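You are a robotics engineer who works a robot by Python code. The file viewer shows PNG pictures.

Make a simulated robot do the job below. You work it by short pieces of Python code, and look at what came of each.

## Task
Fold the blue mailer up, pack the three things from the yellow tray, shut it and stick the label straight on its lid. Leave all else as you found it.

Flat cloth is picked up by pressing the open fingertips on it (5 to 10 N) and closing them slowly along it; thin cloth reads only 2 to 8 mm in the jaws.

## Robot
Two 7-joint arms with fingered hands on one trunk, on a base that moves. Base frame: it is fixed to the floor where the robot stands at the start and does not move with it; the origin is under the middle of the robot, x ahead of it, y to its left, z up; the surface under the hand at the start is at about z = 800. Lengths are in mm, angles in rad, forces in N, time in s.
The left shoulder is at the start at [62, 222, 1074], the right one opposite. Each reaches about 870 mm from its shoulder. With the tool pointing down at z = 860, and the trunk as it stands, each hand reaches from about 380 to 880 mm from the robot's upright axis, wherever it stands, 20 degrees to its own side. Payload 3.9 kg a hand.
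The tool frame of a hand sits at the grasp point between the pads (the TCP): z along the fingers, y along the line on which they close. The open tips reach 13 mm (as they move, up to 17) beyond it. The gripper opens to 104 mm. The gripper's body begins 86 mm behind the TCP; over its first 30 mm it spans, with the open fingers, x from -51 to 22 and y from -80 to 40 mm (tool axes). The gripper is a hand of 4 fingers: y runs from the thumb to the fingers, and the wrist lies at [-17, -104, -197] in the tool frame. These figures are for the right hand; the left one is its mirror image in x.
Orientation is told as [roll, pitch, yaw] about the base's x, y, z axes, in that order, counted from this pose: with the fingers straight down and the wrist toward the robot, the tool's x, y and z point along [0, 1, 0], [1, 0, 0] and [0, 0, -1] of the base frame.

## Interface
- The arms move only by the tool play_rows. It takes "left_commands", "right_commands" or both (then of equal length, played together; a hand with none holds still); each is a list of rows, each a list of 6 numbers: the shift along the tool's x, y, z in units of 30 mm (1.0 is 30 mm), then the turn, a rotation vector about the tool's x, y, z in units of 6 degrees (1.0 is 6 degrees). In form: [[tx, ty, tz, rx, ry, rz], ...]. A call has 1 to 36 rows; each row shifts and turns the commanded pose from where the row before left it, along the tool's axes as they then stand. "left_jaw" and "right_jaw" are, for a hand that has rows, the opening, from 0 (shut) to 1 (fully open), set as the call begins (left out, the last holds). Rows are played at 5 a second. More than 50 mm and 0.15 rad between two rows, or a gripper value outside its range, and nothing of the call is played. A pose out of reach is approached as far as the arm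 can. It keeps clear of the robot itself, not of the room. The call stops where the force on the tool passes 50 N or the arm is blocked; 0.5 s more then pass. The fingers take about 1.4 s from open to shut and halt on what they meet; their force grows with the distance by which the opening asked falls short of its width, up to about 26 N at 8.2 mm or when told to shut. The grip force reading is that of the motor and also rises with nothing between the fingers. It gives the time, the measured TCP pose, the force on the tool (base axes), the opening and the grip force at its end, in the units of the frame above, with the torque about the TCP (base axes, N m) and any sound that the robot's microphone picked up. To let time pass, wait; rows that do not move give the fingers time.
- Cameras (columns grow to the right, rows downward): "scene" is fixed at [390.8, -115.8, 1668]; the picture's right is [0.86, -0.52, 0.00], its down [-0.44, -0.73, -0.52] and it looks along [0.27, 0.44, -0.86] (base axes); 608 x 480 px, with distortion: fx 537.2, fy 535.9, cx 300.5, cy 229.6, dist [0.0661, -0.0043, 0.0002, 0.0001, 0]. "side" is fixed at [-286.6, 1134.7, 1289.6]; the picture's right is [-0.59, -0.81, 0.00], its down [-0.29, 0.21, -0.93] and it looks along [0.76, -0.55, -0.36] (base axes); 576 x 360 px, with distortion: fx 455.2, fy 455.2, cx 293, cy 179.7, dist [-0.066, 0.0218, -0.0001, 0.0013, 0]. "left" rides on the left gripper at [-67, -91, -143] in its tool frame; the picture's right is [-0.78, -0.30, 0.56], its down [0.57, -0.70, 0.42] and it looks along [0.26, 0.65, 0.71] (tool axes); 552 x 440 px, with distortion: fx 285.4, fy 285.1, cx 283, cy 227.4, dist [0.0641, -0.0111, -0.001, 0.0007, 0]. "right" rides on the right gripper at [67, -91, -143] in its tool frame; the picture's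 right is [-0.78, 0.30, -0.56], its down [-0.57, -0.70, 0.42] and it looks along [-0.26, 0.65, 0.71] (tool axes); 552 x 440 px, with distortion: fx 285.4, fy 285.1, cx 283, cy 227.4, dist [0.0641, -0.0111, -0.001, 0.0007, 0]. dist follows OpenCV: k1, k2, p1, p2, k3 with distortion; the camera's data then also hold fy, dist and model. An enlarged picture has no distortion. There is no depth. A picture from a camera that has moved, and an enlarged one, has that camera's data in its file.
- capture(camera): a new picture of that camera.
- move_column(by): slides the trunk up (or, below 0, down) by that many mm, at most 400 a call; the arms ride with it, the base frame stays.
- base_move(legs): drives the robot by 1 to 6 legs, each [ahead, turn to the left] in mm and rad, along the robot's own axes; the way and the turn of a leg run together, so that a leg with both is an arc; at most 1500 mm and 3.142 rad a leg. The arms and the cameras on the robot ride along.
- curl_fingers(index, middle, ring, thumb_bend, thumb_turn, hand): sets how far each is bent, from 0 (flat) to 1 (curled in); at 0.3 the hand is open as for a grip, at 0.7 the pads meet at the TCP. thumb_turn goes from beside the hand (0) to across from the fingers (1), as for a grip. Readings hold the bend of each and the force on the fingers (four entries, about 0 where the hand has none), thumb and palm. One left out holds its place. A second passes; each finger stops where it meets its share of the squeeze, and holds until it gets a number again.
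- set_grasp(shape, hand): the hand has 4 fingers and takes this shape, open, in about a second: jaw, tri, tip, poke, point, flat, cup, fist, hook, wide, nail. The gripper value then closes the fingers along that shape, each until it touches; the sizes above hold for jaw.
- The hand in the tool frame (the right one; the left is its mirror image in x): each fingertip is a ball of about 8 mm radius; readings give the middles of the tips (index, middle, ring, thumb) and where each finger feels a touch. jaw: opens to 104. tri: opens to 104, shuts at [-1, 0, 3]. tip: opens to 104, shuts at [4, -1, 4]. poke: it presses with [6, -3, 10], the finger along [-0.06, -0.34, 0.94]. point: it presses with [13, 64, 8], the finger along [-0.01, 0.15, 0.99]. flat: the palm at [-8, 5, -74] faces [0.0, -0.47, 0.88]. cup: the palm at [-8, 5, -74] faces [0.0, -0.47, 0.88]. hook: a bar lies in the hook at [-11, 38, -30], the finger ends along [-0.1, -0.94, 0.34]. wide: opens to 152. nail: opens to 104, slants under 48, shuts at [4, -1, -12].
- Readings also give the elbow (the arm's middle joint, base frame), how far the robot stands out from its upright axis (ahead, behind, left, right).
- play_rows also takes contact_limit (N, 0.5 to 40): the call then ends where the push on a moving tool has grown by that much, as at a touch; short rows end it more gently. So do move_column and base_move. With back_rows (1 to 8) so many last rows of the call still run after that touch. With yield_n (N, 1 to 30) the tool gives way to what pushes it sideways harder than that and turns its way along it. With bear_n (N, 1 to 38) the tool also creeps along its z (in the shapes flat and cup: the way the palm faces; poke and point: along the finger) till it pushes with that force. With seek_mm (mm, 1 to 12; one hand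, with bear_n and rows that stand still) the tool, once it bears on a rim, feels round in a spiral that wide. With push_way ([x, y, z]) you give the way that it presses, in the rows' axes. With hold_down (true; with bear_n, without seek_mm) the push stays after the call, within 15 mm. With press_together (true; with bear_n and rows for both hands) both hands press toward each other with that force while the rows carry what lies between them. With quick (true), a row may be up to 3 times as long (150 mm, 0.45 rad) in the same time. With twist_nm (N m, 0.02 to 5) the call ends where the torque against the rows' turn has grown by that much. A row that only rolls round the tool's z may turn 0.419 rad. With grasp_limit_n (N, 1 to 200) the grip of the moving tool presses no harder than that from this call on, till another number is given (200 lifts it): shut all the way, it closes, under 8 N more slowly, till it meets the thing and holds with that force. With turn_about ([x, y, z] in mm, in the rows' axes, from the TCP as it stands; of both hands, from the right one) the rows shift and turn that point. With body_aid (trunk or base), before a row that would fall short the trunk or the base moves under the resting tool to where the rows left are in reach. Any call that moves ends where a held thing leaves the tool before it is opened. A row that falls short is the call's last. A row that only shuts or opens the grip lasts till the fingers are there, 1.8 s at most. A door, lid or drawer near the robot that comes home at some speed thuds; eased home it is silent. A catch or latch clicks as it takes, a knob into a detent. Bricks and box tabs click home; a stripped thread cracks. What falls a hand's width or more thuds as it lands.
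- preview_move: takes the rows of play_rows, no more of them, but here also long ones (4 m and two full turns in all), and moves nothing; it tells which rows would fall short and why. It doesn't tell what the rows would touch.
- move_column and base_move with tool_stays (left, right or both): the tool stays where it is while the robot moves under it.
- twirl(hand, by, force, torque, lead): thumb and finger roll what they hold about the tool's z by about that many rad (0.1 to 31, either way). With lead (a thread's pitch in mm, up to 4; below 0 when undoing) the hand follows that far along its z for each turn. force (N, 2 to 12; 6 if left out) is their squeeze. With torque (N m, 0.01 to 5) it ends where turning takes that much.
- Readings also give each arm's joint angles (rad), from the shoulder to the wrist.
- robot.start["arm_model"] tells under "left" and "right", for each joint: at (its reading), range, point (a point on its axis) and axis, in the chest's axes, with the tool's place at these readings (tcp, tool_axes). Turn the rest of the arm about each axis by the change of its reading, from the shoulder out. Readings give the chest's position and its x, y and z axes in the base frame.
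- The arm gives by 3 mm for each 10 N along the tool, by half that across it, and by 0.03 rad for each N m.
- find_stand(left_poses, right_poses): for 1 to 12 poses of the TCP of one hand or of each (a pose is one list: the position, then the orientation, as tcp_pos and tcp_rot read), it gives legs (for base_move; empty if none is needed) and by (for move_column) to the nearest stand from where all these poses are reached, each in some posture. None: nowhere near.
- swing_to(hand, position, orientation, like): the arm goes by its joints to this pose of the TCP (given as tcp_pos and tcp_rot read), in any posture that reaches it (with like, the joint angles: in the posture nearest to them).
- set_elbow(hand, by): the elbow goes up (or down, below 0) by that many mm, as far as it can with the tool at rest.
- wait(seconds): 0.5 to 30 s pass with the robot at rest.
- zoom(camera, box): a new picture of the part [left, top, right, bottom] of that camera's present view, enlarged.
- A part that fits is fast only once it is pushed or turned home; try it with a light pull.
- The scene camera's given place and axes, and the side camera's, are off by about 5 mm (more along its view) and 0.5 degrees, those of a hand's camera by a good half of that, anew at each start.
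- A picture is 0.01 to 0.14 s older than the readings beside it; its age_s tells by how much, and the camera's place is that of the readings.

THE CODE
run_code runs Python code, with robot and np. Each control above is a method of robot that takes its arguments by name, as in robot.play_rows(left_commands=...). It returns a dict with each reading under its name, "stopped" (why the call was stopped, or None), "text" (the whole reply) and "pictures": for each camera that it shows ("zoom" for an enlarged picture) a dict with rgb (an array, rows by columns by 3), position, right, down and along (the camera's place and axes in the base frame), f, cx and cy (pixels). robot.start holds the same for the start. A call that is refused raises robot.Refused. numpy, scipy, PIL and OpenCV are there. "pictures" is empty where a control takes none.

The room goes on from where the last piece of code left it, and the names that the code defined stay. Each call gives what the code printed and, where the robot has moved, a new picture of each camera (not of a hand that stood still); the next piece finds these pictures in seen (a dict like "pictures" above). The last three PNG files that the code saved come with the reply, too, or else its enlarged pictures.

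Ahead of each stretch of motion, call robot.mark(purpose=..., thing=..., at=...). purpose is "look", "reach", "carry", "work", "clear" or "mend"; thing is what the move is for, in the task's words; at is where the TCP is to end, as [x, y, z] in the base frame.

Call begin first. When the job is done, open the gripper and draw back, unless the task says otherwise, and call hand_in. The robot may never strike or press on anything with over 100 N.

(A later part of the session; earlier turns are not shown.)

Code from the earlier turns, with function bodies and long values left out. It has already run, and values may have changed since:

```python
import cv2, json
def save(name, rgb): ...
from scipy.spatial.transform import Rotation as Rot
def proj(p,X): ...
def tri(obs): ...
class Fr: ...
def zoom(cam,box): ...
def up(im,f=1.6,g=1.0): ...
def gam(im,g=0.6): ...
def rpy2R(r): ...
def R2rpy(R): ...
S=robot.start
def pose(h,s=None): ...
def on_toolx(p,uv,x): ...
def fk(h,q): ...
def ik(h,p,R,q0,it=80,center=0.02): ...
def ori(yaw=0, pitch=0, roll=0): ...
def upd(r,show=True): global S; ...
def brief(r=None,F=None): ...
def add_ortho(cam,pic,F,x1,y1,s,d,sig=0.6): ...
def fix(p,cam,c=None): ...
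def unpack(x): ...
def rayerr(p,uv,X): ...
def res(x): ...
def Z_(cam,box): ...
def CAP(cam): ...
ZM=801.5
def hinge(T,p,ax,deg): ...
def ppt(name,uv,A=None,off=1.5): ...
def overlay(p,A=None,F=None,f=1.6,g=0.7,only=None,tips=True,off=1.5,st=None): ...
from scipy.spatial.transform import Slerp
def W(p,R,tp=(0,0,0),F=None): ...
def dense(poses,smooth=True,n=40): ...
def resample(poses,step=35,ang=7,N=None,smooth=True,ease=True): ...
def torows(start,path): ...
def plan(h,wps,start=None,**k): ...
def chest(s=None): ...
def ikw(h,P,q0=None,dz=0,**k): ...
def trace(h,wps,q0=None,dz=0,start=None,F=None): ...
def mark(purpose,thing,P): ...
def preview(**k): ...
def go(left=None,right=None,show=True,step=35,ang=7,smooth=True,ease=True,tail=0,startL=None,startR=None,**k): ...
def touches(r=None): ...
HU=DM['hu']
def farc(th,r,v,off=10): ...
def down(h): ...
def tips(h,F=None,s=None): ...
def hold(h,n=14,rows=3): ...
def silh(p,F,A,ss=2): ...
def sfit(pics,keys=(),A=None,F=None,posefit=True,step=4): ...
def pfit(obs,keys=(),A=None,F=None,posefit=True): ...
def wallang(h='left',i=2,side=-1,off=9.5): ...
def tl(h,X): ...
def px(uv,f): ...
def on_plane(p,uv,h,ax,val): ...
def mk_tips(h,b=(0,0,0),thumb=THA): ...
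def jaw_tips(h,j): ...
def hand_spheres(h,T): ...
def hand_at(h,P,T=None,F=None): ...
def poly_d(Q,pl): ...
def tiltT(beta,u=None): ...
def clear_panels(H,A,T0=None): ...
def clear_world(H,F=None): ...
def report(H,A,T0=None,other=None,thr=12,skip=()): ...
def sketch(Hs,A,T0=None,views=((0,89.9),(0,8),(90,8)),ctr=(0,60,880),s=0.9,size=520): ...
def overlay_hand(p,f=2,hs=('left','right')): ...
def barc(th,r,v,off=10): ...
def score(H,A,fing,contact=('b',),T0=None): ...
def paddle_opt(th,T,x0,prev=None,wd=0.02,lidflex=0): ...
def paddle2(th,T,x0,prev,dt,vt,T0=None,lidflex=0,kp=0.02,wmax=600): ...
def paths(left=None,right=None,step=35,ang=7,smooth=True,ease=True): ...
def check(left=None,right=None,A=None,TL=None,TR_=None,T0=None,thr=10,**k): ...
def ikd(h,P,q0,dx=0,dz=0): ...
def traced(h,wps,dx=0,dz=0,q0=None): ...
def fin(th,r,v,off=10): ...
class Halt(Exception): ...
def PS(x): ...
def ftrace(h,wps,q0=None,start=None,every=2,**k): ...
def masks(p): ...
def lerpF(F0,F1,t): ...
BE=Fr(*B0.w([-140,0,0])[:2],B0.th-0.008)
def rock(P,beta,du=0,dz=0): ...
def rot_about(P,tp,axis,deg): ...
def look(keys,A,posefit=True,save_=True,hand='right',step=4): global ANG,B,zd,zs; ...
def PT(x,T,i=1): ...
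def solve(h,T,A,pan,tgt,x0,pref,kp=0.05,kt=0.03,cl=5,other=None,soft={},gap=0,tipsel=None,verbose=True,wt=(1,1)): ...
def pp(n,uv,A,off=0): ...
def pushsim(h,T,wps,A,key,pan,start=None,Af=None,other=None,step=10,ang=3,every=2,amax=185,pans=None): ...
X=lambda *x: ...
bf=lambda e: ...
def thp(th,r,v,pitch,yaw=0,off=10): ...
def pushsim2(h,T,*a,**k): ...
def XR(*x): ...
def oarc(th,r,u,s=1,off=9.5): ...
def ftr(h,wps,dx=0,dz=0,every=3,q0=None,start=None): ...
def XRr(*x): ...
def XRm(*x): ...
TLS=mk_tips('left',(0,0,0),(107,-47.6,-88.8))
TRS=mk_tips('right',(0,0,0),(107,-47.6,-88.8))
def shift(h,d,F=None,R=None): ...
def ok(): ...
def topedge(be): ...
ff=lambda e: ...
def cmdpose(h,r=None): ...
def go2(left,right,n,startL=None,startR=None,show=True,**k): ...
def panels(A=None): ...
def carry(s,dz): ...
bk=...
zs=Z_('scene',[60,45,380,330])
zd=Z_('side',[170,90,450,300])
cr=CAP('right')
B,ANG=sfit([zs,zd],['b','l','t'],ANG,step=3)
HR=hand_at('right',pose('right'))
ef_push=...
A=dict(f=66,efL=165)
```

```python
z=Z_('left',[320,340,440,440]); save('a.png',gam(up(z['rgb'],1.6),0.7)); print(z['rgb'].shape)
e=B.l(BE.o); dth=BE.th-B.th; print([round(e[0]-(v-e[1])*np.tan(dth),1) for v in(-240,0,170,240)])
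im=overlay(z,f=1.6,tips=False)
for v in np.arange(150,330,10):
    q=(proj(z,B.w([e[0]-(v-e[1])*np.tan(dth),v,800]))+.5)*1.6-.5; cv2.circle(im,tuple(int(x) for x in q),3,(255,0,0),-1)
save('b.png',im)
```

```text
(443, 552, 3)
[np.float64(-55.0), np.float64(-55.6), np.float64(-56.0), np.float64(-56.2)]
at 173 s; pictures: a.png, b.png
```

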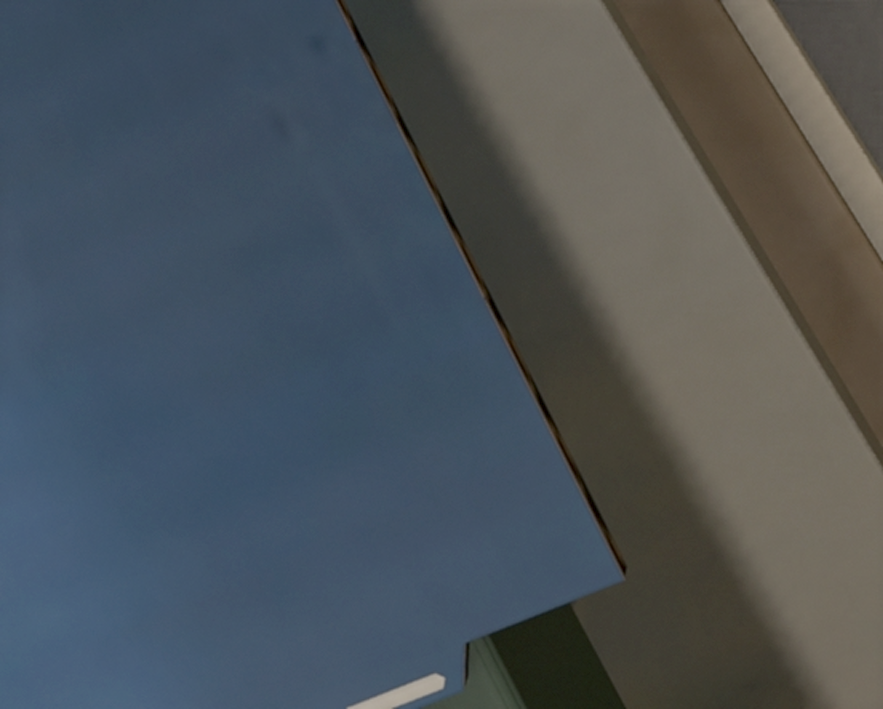

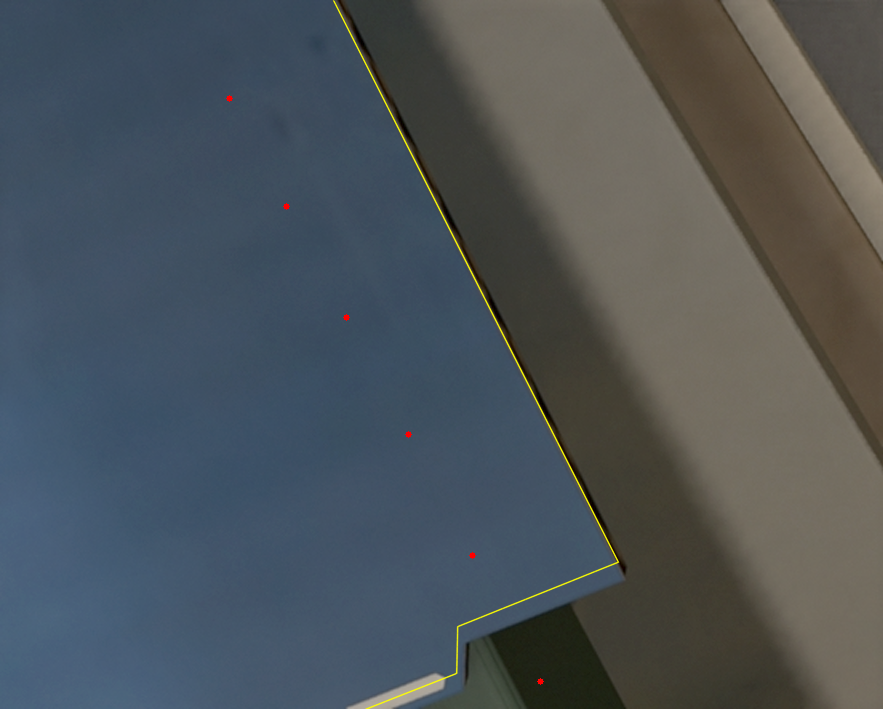

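```python
def lidpinch(A,r,v,tau,h='right',dy=0,yaw=0):
    "TCP on the lid's mid-plane, r above its crease; fingers behind, thumb in front; tau: tool leans down"
    T,_=panels(A)['l']; s=1 if h=='right' else -1
    up_=T[:3,:3]@[1,0,0]; nb=-(T[:3,:3]@[0,0,1]); t=np.radians(tau)
    z=np.array([0,s,0])*np.cos(t)-up_*np.sin(t); y=nb; R=np.c_[np.cross(y,z),y,z]
    R=Rot.from_rotvec(np.radians(yaw)*up_).as_matrix()@R
    return W(T[:3,:3]@[HU+68+r,v,ZM]+T[:3,3]+dy*nb,R)
TR0=jaw_tips('right',0.02); A0=dict(ANG,b=62.5,l=37.4,efL=140,f=70); A1=dict(A0,b=87.5,l=0)
for tau in(5,12,20):
  for r in(18,26):
    for v in(-88,-80):
        print(tau,r,v,'|',report(hand_at('right',lidpinch(A0,r,v,tau),TR0),A0,thr=5,skip=('l',)),'|',report(hand_at('right',lidpinch(A1,r,v,tau),TR0),A1,thr=5,skip=('l',)))
```

```text
5 18 -88 | b[midT 2] ebR[palm -4] | b[ringT -0 midT 2 ring3 4] ebR[palm -5]
5 18 -80 | b[midT 2] ebR[palm -9] | b[ringT -0 midT 2 ring3 4] ebR[palm -9]
5 26 -88 | b[ringT 0 ring3 4] ebR[palm 1] | b[ringT -0 ring3 4] ebR[palm 2]
5 26 -80 | b[ringT 0 ring3 4] ebR[palm -3] dR[palm 3] | b[ringT -0 ring3 4] ebR[palm -2] dR[palm 3]
12 18 -88 | b[midT 2 ringT 5] | b[ringT -0 midT 2 ring3 4]
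12 18 -80 | b[midT 2 ringT 5] ebR[palm 2] dR[palm -1] | b[ringT -0 midT 2 ring3 4] ebR[palm 2] dR[palm -1]
12 26 -88 | b[ringT 0 ring3 4] dR[palm 2 ringT 4] | b[ringT -0 ring3 4] dR[palm 2 ringT 4]
12 26 -80 | b[ringT 0 ring3 4] dR[palm -4] | b[ringT -0 ring3 4] dR[palm -4]
20 18 -88 | b[midT 2 ringT 4] dR[palm -3] | b[ringT -0 midT 2 ring3 4] dR[palm -3]
20 18 -80 | b[midT 2 ringT 4] dR[palm -10] | b[ringT -0 midT 2 ring3 4] dR[palm -10]
20 26 -88 | b[ringT -0 ring3 4] dR[palm -4 ringT 2 ring3 4] | b[ringT -0 ring3 4] dR[palm -4 ringT 2 ring3 4]
20 26 -80 | b[ringT -0 ring3 4] dR[palm -11] | b[ringT -0 ring3 4] dR[palm -11]
at 173 s; pictures: none, as the robot has not moved
```

```python
TRo=jaw_tips('right',0.35); A0=dict(ANG,b=62.5,l=37.4,efL=135,f=71)
Pp=lidpinch(A0,20,-87,12); Ppre=(Pp[0]-85*Pp[1][:,2]+[0,0,4],Pp[1])
def slerpR(Ra,Rb,t): return Slerp([0,1],Rot.from_matrix(np.array([Ra,Rb])))([t]).as_matrix()[0]
p0,R0_=pose('right')
rw=[(B.w([6,-42,840]),slerpR(R0_,Pp[1],0.04)),(B.w([10,-110,885]),slerpR(R0_,Pp[1],0.3)),(B.w([50,-185,905]),slerpR(R0_,Pp[1],0.7)),(Ppre[0]+B.R@[-3,-12,3],Pp[1]),Pp]
PL_hold=X(-22,56,815,-84,-16,0)
check(right=rw,A=A0,TR_=TRo,thr=10,step=30)
print(report(hand_at('left',PL_hold,TLS),A0,thr=12))
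print(go(right=rw,step=30,dry=True)['text'][:100]); _=trace('right',rw)
```

```text
0 L:  | R: t[wrist -2]
5 L:  | R: dR[ring1 6 palm 6]
6 L:  | R: dR[ring1 2 ring2 9 palm 9]
7 L:  | R: dR[ring1 -2 ring2 2 mid1 7]
8 L:  | R: dR[mid1 -1 mid2 4 ring2 5 ring1 6]
9 L:  | R: dR[mid2 4 mid1 8]
10 L:  | R: dR[mid2 9]
11 L:  | R: dR[idx2 7 idx3 8]
12 L:  | R: dR[idxT 5 idx3 6]
13 L:  | R: dR[idxT 9]
14 L:  | R: labelbox[wrist 1]
15 L:  | R: labelbox[wrist -7]
16 L:  | R: labelbox[wrist -13]
17 L:  | R: labelbox[wrist -4]
19 L:  | R: ebR[palm 7] dR[palm 4]
20 rows
base[midT 4 mid3 9 idxT 10 ringT 11] efL[idx2 -11 idx1 -5 mid3 -4 idx3 -2] table[midT 7]
every row is in reach
right fingertips at the last pose, as now bent (base frame): [[607.0, 425.0, 879.0], [612.0, 422.0, 861.0], [617.0, 416.0, 843.0], [569.0, 418.0, 865.0]]
every row is in reach
right fingertips at the last pose, as now bent (base frame): [[607.0, 425.0, 8
  q [ 0.52  0.63 -0.72  1.75  1.23 -1.14 -0.59] err 0 0.00 elbow [-279. -356. 1035.] wrist [  11. -156. 1032.]
  q [ 0.37  0.77 -0.44  1.75  1.62 -1.11 -0.55] err 0 0.00 elbow [-320. -399. 1043.] wrist [  11. -278. 1032.]
  q [ 0.24  0.59 -0.03  1.47  1.84 -1.18 -0.41] err 0 0.00 elbow [-348. -370. 1005.] wrist [   1. -394.  966.]
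  q [ 0.21  0.35  0.14  1.39  1.76 -1.05 -0.13] err 0 0.00 elbow [-353. -313.  973.] wrist [ -12. -378.  912.]
  q [ 0.22  0.22  0.01  1.4   1.67 -0.89 -0.16] err 0 0.00 elbow [-351. -274.  962.] wrist [  -6. -283.  888.]
at 173 s; pictures: scene, side
```

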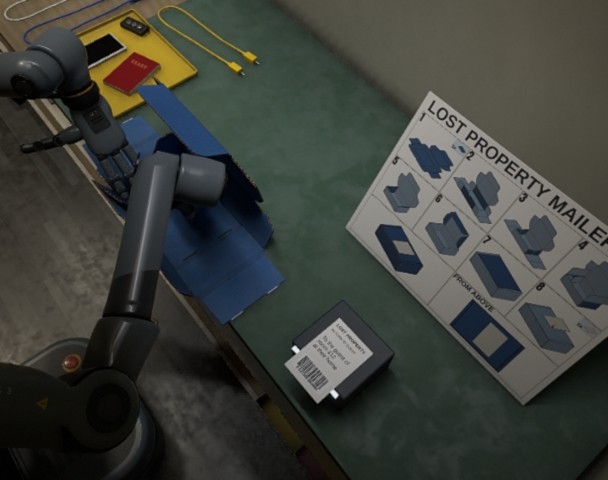

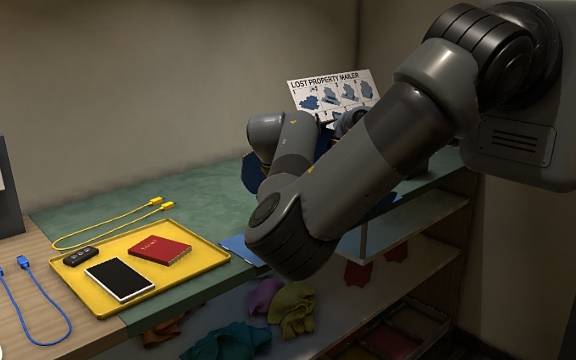

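```python
Pm=lidpinch(A0,33,-128,23); Ppre=lidpinch(A0,50,-184,34)
rw=[(B.w([3,-45,842]),slerpR(R0_,Ppre[1],0.05)),(B.w([-5,-125,885]),slerpR(R0_,Ppre[1],0.3)),(B.w([35,-198,915]),slerpR(R0_,Ppre[1],0.75)),(Ppre[0]+B.R@[-8,-12,4],Ppre[1]),Pm,Pp]
check(right=rw,A=A0,TR_=TRo,thr=12,step=30)
print(go(right=rw,step=30,dry=True)['text'][:40]); _=trace('right',rw)
```

```text
0 L:  | R: t[wrist -1] other:ringT[idx2 36]
17 L:  | R: dR[palm 8]
18 L:  | R: ebR[palm 7] dR[palm 4]
19 rows
every row is in reach
right fingertips at the last pose, as now bent (base frame): [[607.0, 425.0, 879.0], [613.0, 422.0, 861.0], [617.0, 416.0, 843.0], [569.0, 418.0, 865.0]]
every row is in reach
right fingertips a
  q [ 0.5   0.65 -0.71  1.78  1.21 -1.14 -0.57] err 0 0.00 elbow [-284. -360. 1035.] wrist [   5. -158. 1034.]
  q [ 0.3   0.87 -0.46  1.9   1.5  -1.03 -0.45] err 0 0.00 elbow [-342. -421. 1053.] wrist [ -20. -277. 1048.]
  q [ 0.09  0.78 -0.13  1.81  1.64 -0.91 -0.16] err 0 0.00 elbow [-393. -415. 1027.] wrist [ -42. -380. 1019.]
  q [ 0.12  0.64 -0.11  1.72  1.49 -0.76  0.17] err 0 0.00 elbow [-384. -383. 1002.] wrist [ -31. -368.  992.]
  q [ 0.17  0.44 -0.12  1.58  1.59 -0.76  0.02] err 0 0.00 elbow [-365. -331.  977.] wrist [ -14. -315.  937.]
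  q [ 0.22  0.27 -0.05  1.4   1.74 -0.85 -0.17] err 0 0.00 elbow [-350. -288.  966.] wrist [  -6. -283.  888.]
at 173 s; pictures: scene, side
```

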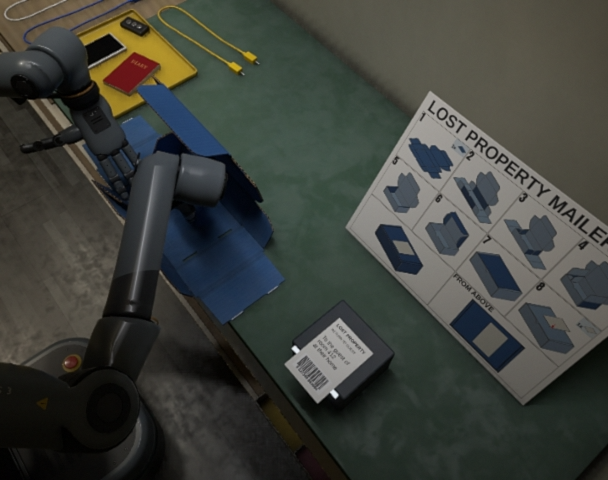

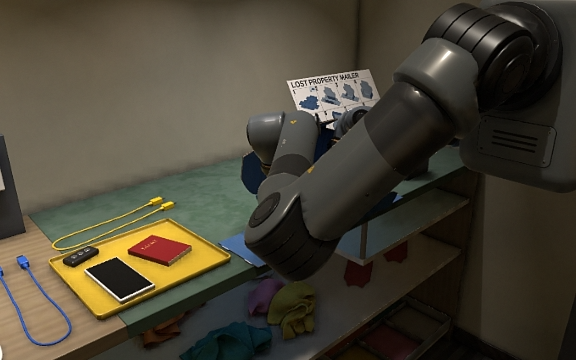

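```python
PL_hold=X(-23,56,814,-85,-15,0)
mark('work','blue mailer base (hold down)',PL_hold)
go(left=[PL_hold],step=12,show=False); ok()
hold('left',18,rows=4); ok()
mark('reach','blue mailer lid',rw[3])
go(right=rw[:4],step=32,startR=cmdpose('right'),right_jaw=0.4); ok()
ANG.update(efL=150,f=69)
look(['b','l','t'],ANG,hand='right',step=3)
```

```text
t 174.8 stopped: None
  L box [-42.2 163.1 811.6] rpy [  0.6  12.7 -85. ] F [-1.7  5.2 12.3] w 166.0 ff [0.5, 12.7, 0.1, 0.1, 0.0, 0.0]
  R box [  9.2 -19.9 814.7] rpy [ 0.9  0.7 81.1] F [ 1.5 -4.6 20.9] w 26.4 ff [3.1, 0.8, 0.0, 0.0, 16.7, 0.1]
t 179.2 stopped: None
  L box [-38.6 158.9 803.9] rpy [  0.9  10.9 -85. ] F [-0.4 -0.  20.3] w 165.4 ff [6.2, 11.7, 2.2, 0.0, 0.0, 0.0]
  R box [  88.1 -197.2  910.4] rpy [55.7 -9.3  0. ] F [ 0.4 -0.1 -0.2] w 41.3 ff [0.0, 0.0, 0.0, 0.0, 0.0, 0.0]
pose in B0 [-82.8 -22.2] -0.34 deg {'b': np.float64(63.1), 'l': np.float64(37.2), 't': np.float64(47.5)} cost 1644 -> 621
at 179 s; pictures: scene, right, left, side, a.png, b.png, c.png
```

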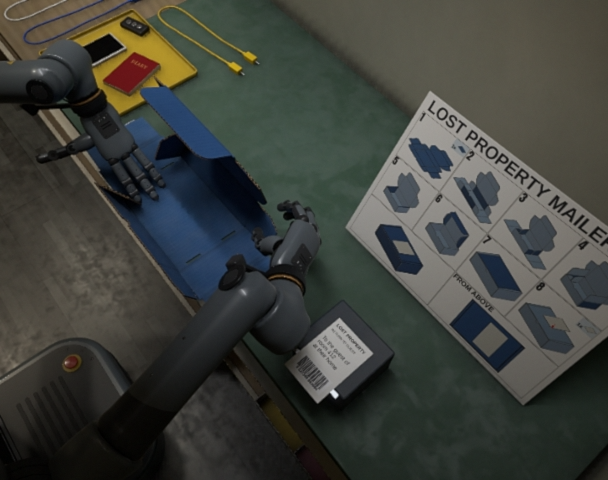

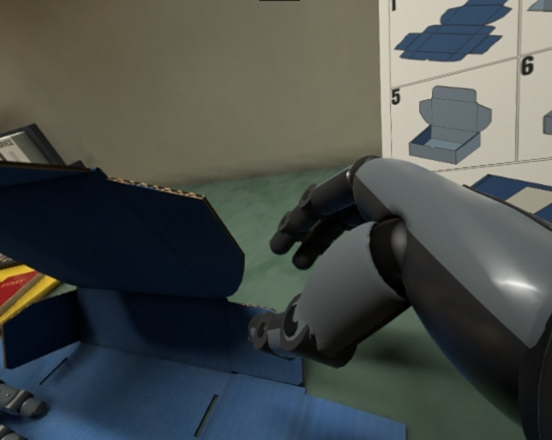

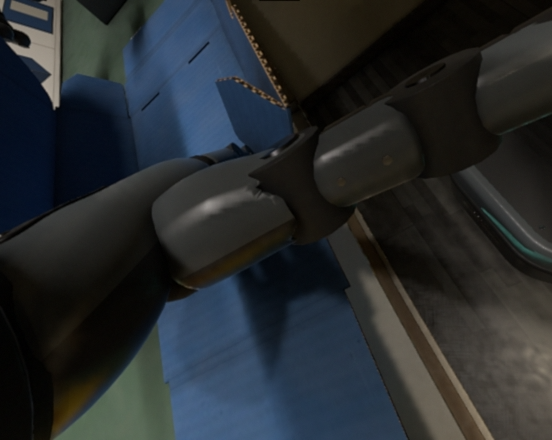

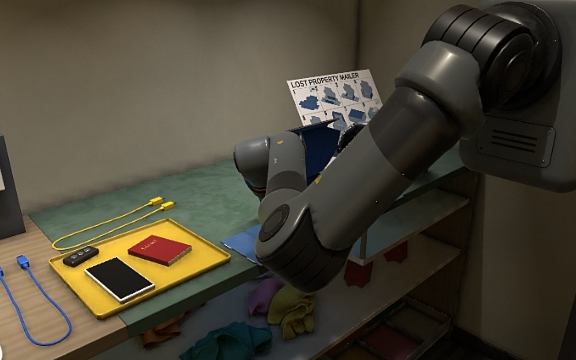

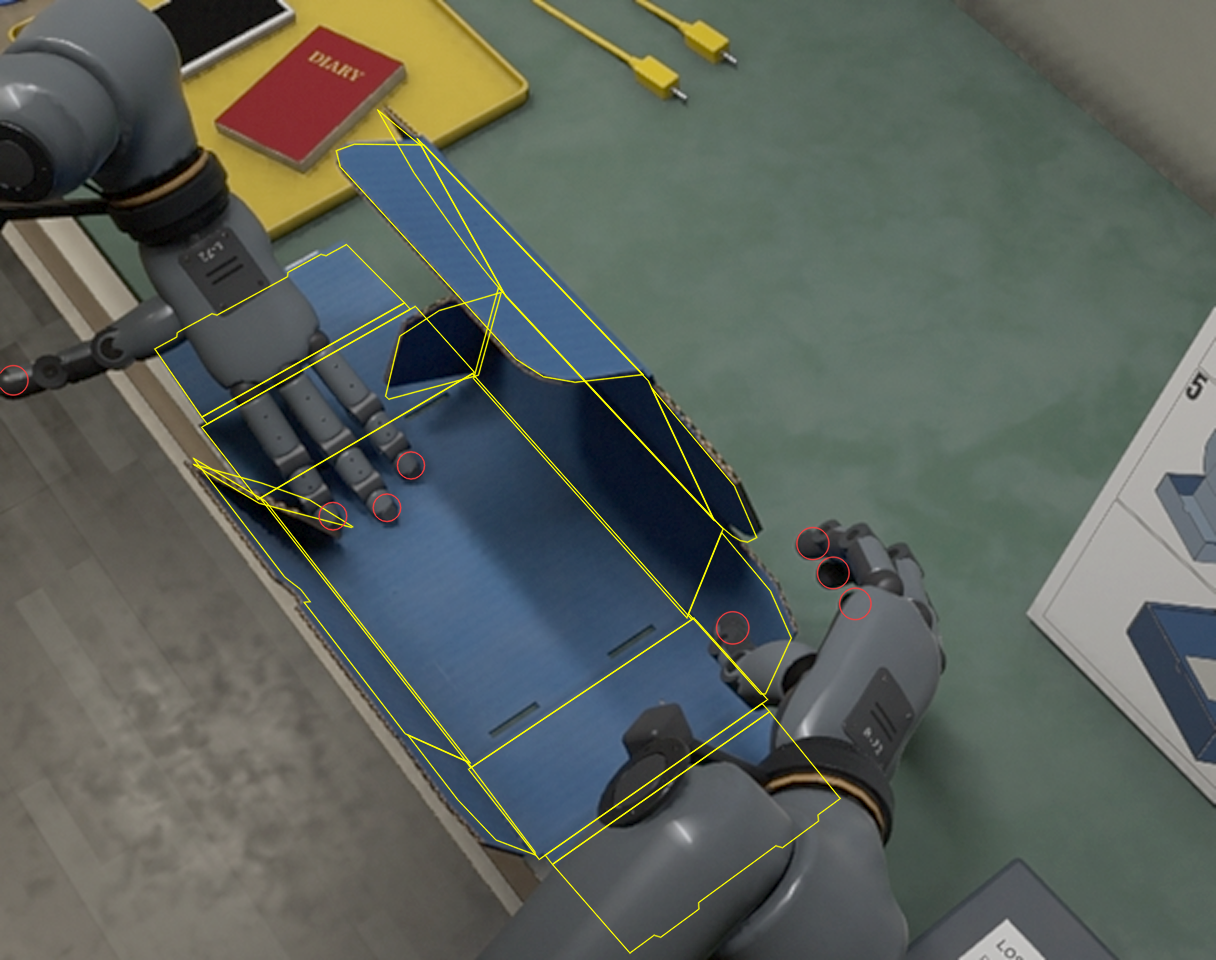

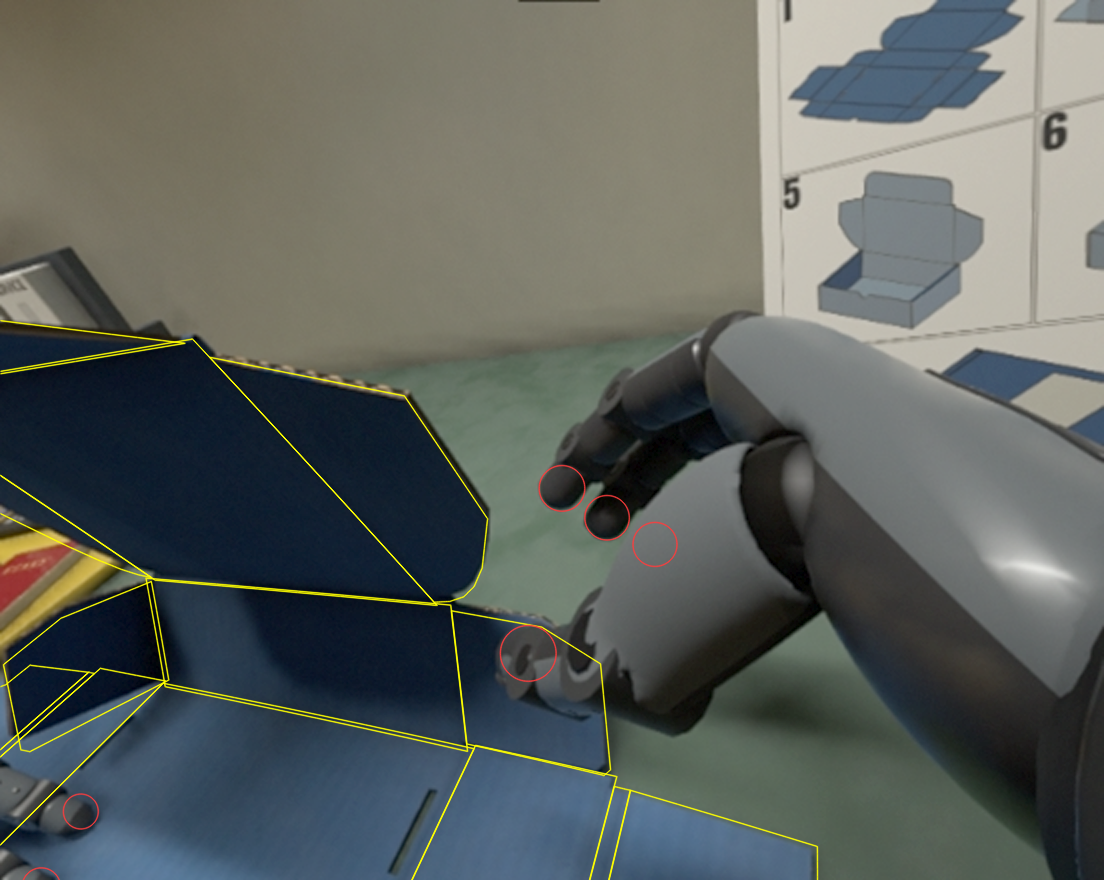

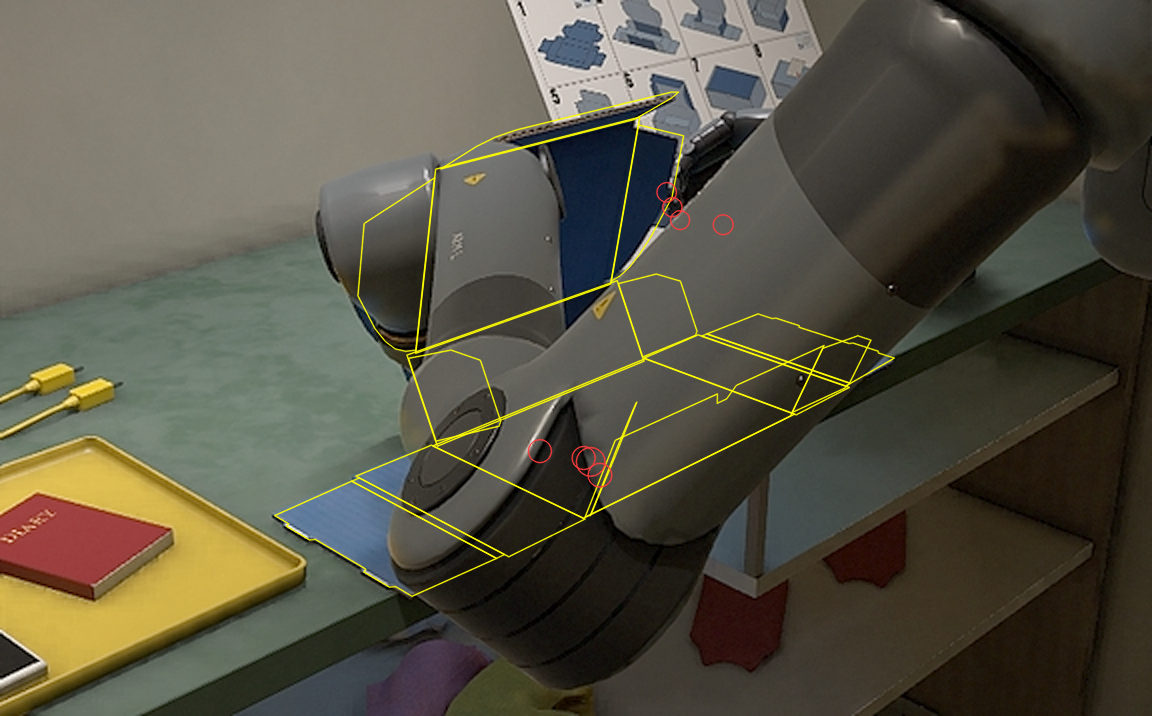

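```python
Bo=B; B=Fr(*(B.w([-8,0,0])[:2]),B.th); A0=dict(ANG)
Pp=lidpinch(A0,20,-87,12); Pm=lidpinch(A0,33,-128,23); Pn=lidpinch(A0,46,-170,31)
cl=cmdpose('left'); ml=[(cl[0]+B.R@[-6,0,0],cl[1]),(cl[0]+B.R@[-11,0,0],cl[1]),(cl[0]+B.R@[-11,0,0],cl[1])]
mark('reach','blue mailer lid',Pp)
go2(ml,[Pn,Pm,Pp],[2,2,4],startL=cl); ok()
look(['b','l'],ANG,hand='right',step=3)
print(np.round(tips('right')), np.round(B.l(lidpinch(ANG,20,-87,12)[0])), np.round(B.l(pose('right')[0])))
```

```text
t 182.1 stopped: None
  L box [-41.6 167.7 805. ] rpy [  0.9  11.2 -84.1] F [ 5.3 -3.9 17.4] w 165.0 ff [3.2, 12.4, 2.2, 0.1, 0.0, 0.0]
  R box [100.5 -86.4 882.9] rpy [ 78.1 -10.4  -0.1] F [ 0.1  1.2 -0.1] w 41.3 ff [0.1, 0.0, 0.0, 0.0, 0.0, 0.1]
pose in B0 [-87.3 -21.3] 0.63 deg {'b': np.float64(63.0), 'l': np.float64(37.0)} cost 1934 -> 769
[[122. -84. 896.]
 [126. -88. 876.]
 [130. -96. 857.]
 [ 67. -85. 877.]] [101. -87. 882.] [ 96. -89. 883.]
at 182 s; pictures: scene, right, left, side, a.png, b.png, c.png
```

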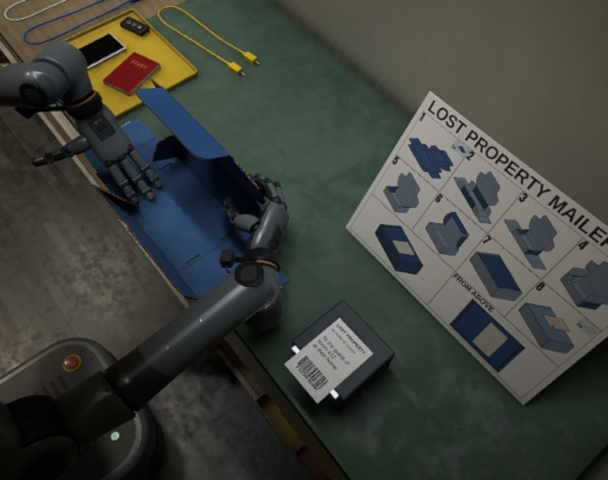

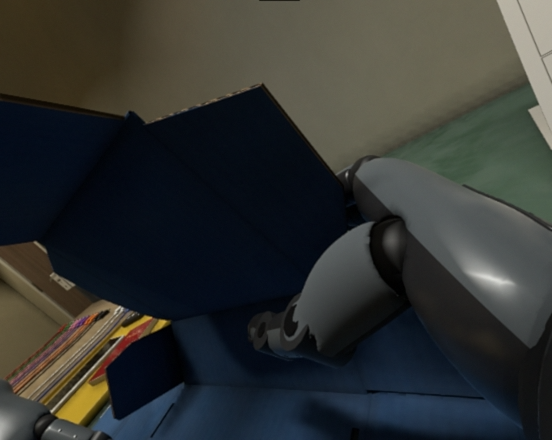

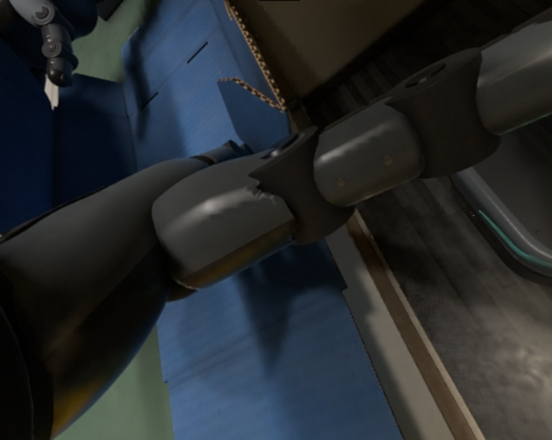

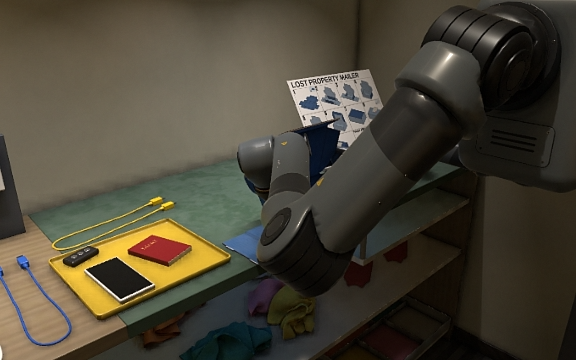

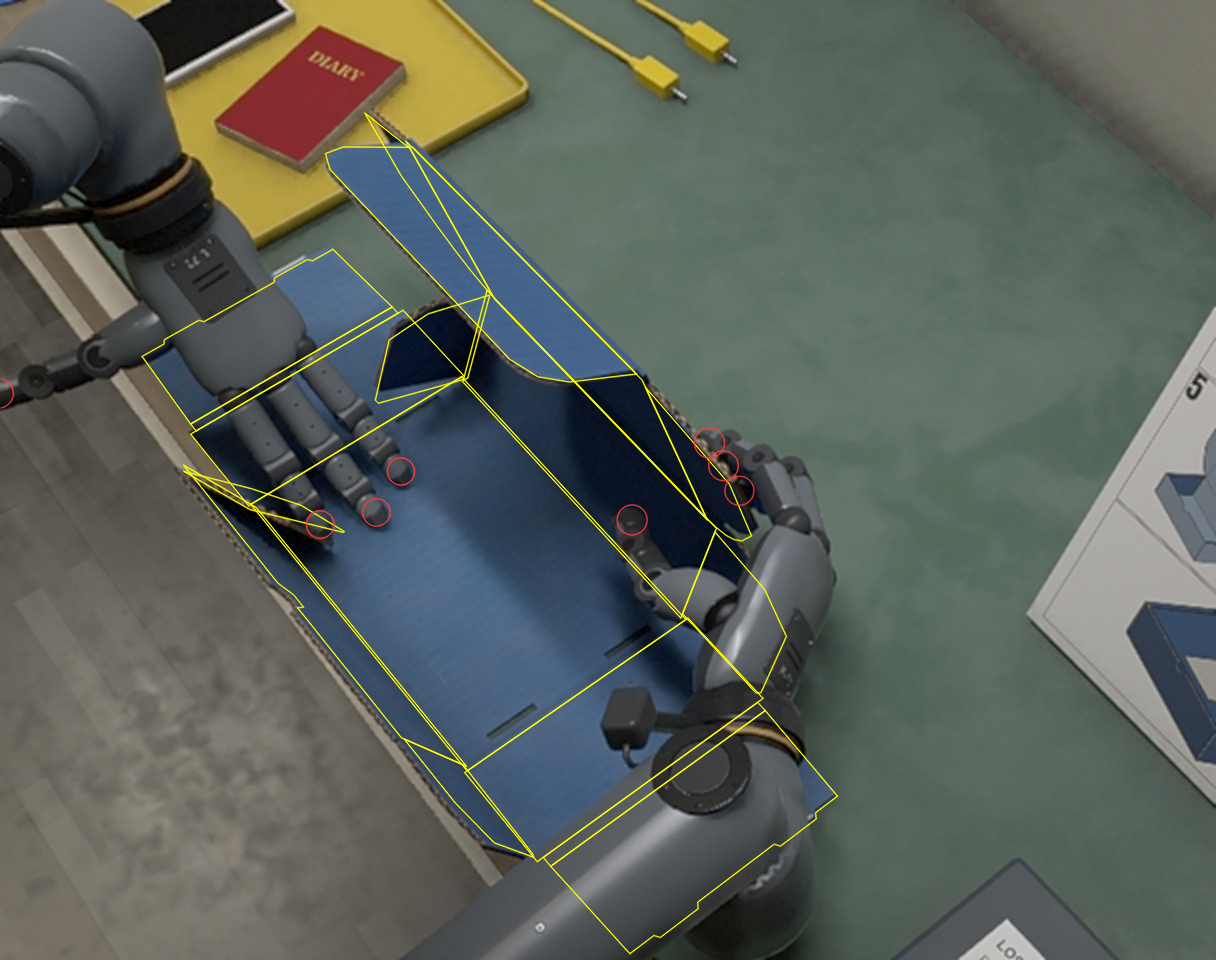

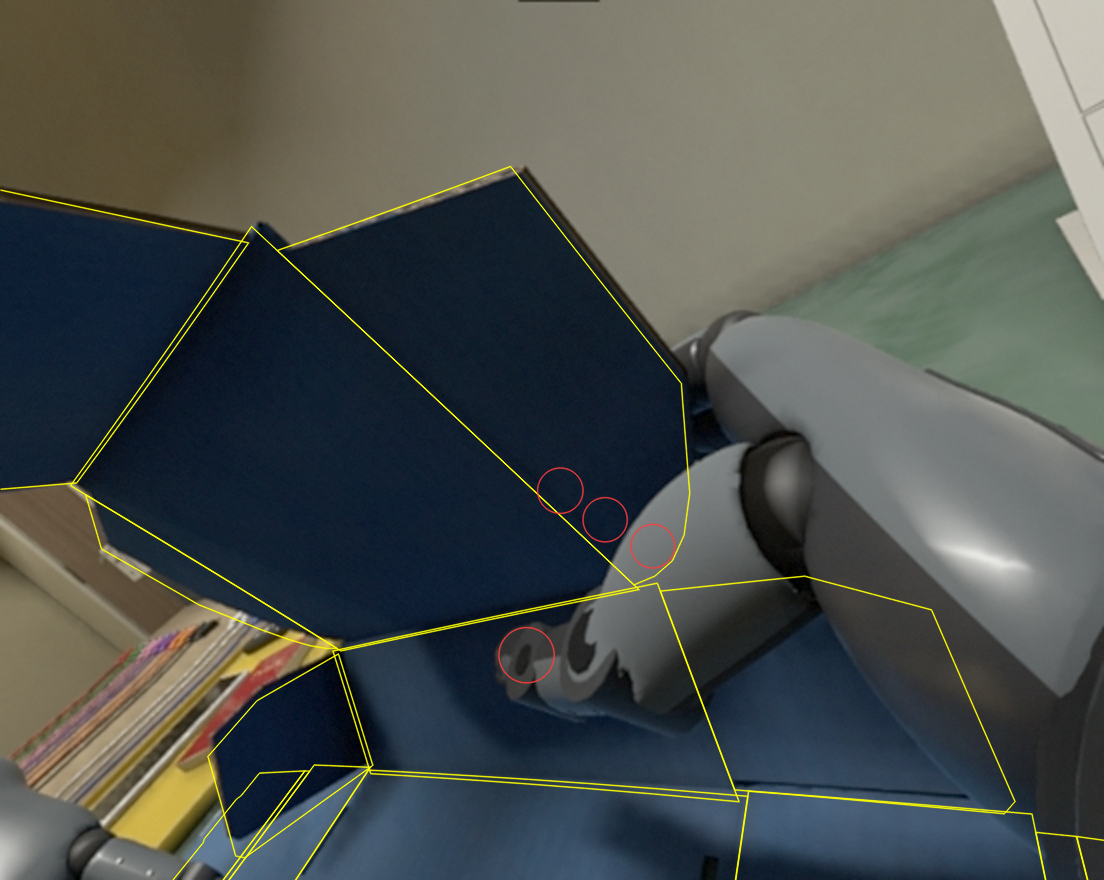

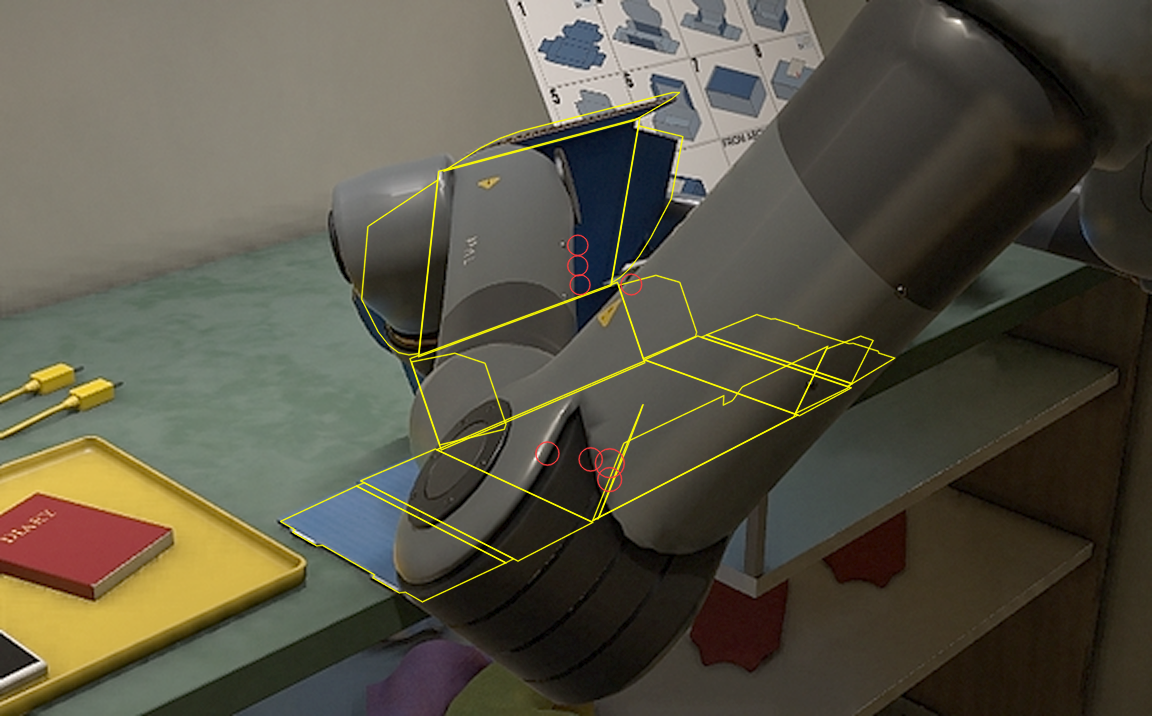

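```python
import inspect
brief()
print(tips('left')); print(tips('right'))
zs=Z_('scene',[60,45,380,330]); zd=Z_('side',[170,90,450,300])
save('a.png',overlay(zs,f=2)); save('b.png',overlay(CAP('right'),f=2)); save('c.png',overlay(zd,f=2))
print(TLS,TRS)
```

```text
t 182.1 stopped: None
  L box [-42.2 167.6 805. ] rpy [  0.9  11.2 -85.1] F [ 5.2 -4.  17.4] w 165.0 ff [3.2, 12.4, 2.2, 0.1, 0.0, 0.0]
  R box [ 95.6 -88.9 882.9] rpy [ 78.1 -10.4  -1.1] F [ 0.1  1.2 -0.1] w 41.3 ff [0.1, 0.0, 0.0, 0.0, 0.0, 0.1]
[[ -50.8   70.3  809.1]
 [ -21.4   56.8  808.8]
 [   5.1   72.   809.4]
 [-152.7  187.9  899.7]]
[[121.9 -83.5 895.7]
 [125.9 -88.3 876.5]
 [129.7 -95.5 857.4]
 [ 67.  -85.1 876.7]]
[[ -16.    94.   -22. ]
 [  10.6  106.   -19.4]
 [  39.    96.7  -23.7]
 [-107.   -47.6  -88.8]] [[ 16.   94.  -22. ]
 [-10.6 106.  -19.4]
 [-39.   96.7 -23.7]
 [107.  -47.6 -88.8]]
at 182 s; pictures: a.png, b.png, c.png
```

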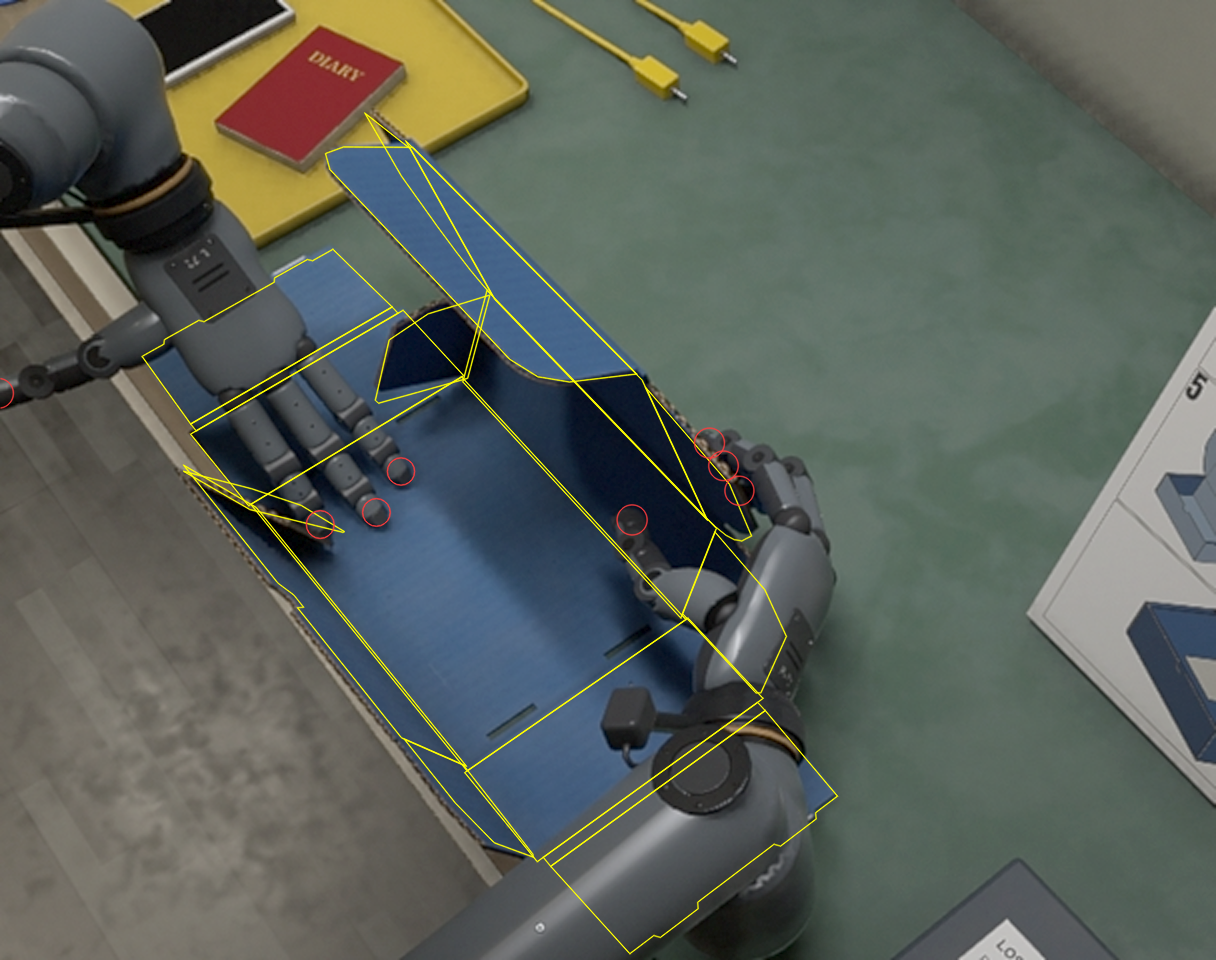

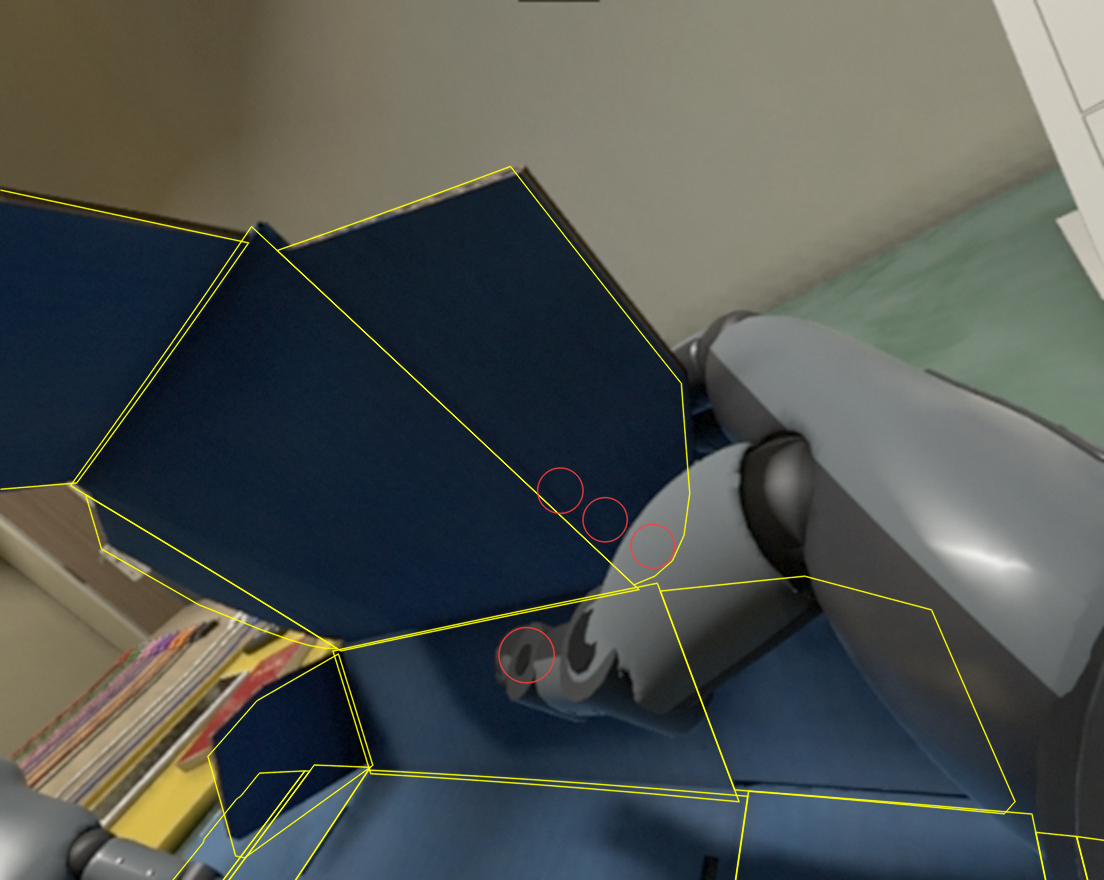

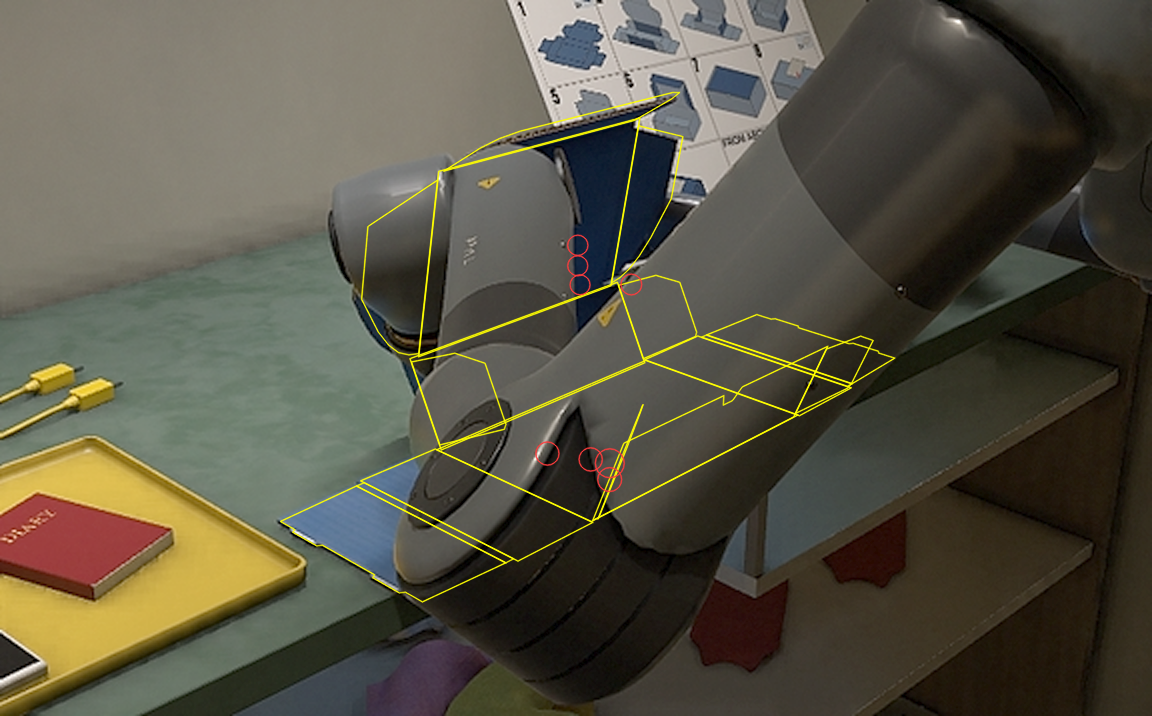

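```python
P0_=lidpinch(ANG,20,-87,12)
mark('reach','blue mailer lid',P0_)
go(right=[P0_],right_jaw=0.0,step=3,tail=2); ok()
print(tips('right'), S['right_grip_force'] if 'right_grip_force' in S else [k for k in S if k.startswith('right')])
```

```text
t 183.4 stopped: None
  L box [-43.6 171.8 801.5] rpy [  0.5  11.9 -85.3] F [ 4.9  1.7 11.9] w 166.9 ff [1.3, 13.0, 0.0, 0.0, 0.0, 0.0]
  R box [101.4 -87.  881.4] rpy [77.9 -9.7  0.1] F [-0.2 -0.5 -0.2] w 15.9 ff [0.1, 0.0, 0.2, 0.0, 0.0, 0.1]
[[114.5 -81.6 889.8]
 [118.4 -85.7 872.5]
 [115.  -92.2 853.8]
 [ 85.5 -84.4 878.2]] ['right_tcp_pos', 'right_tcp_rot', 'right_wrist_force', 'right_mean force', 'right_moment', 'right_grip_width', 'right_finger_force', 'right_shape', 'right_bend', 'right_finger forces', 'right_fingertips', 'right_joint angles', 'right_elbow', "right joints allow a turn about the tool's z of"]
at 184 s; pictures: scene, right, left, side
```

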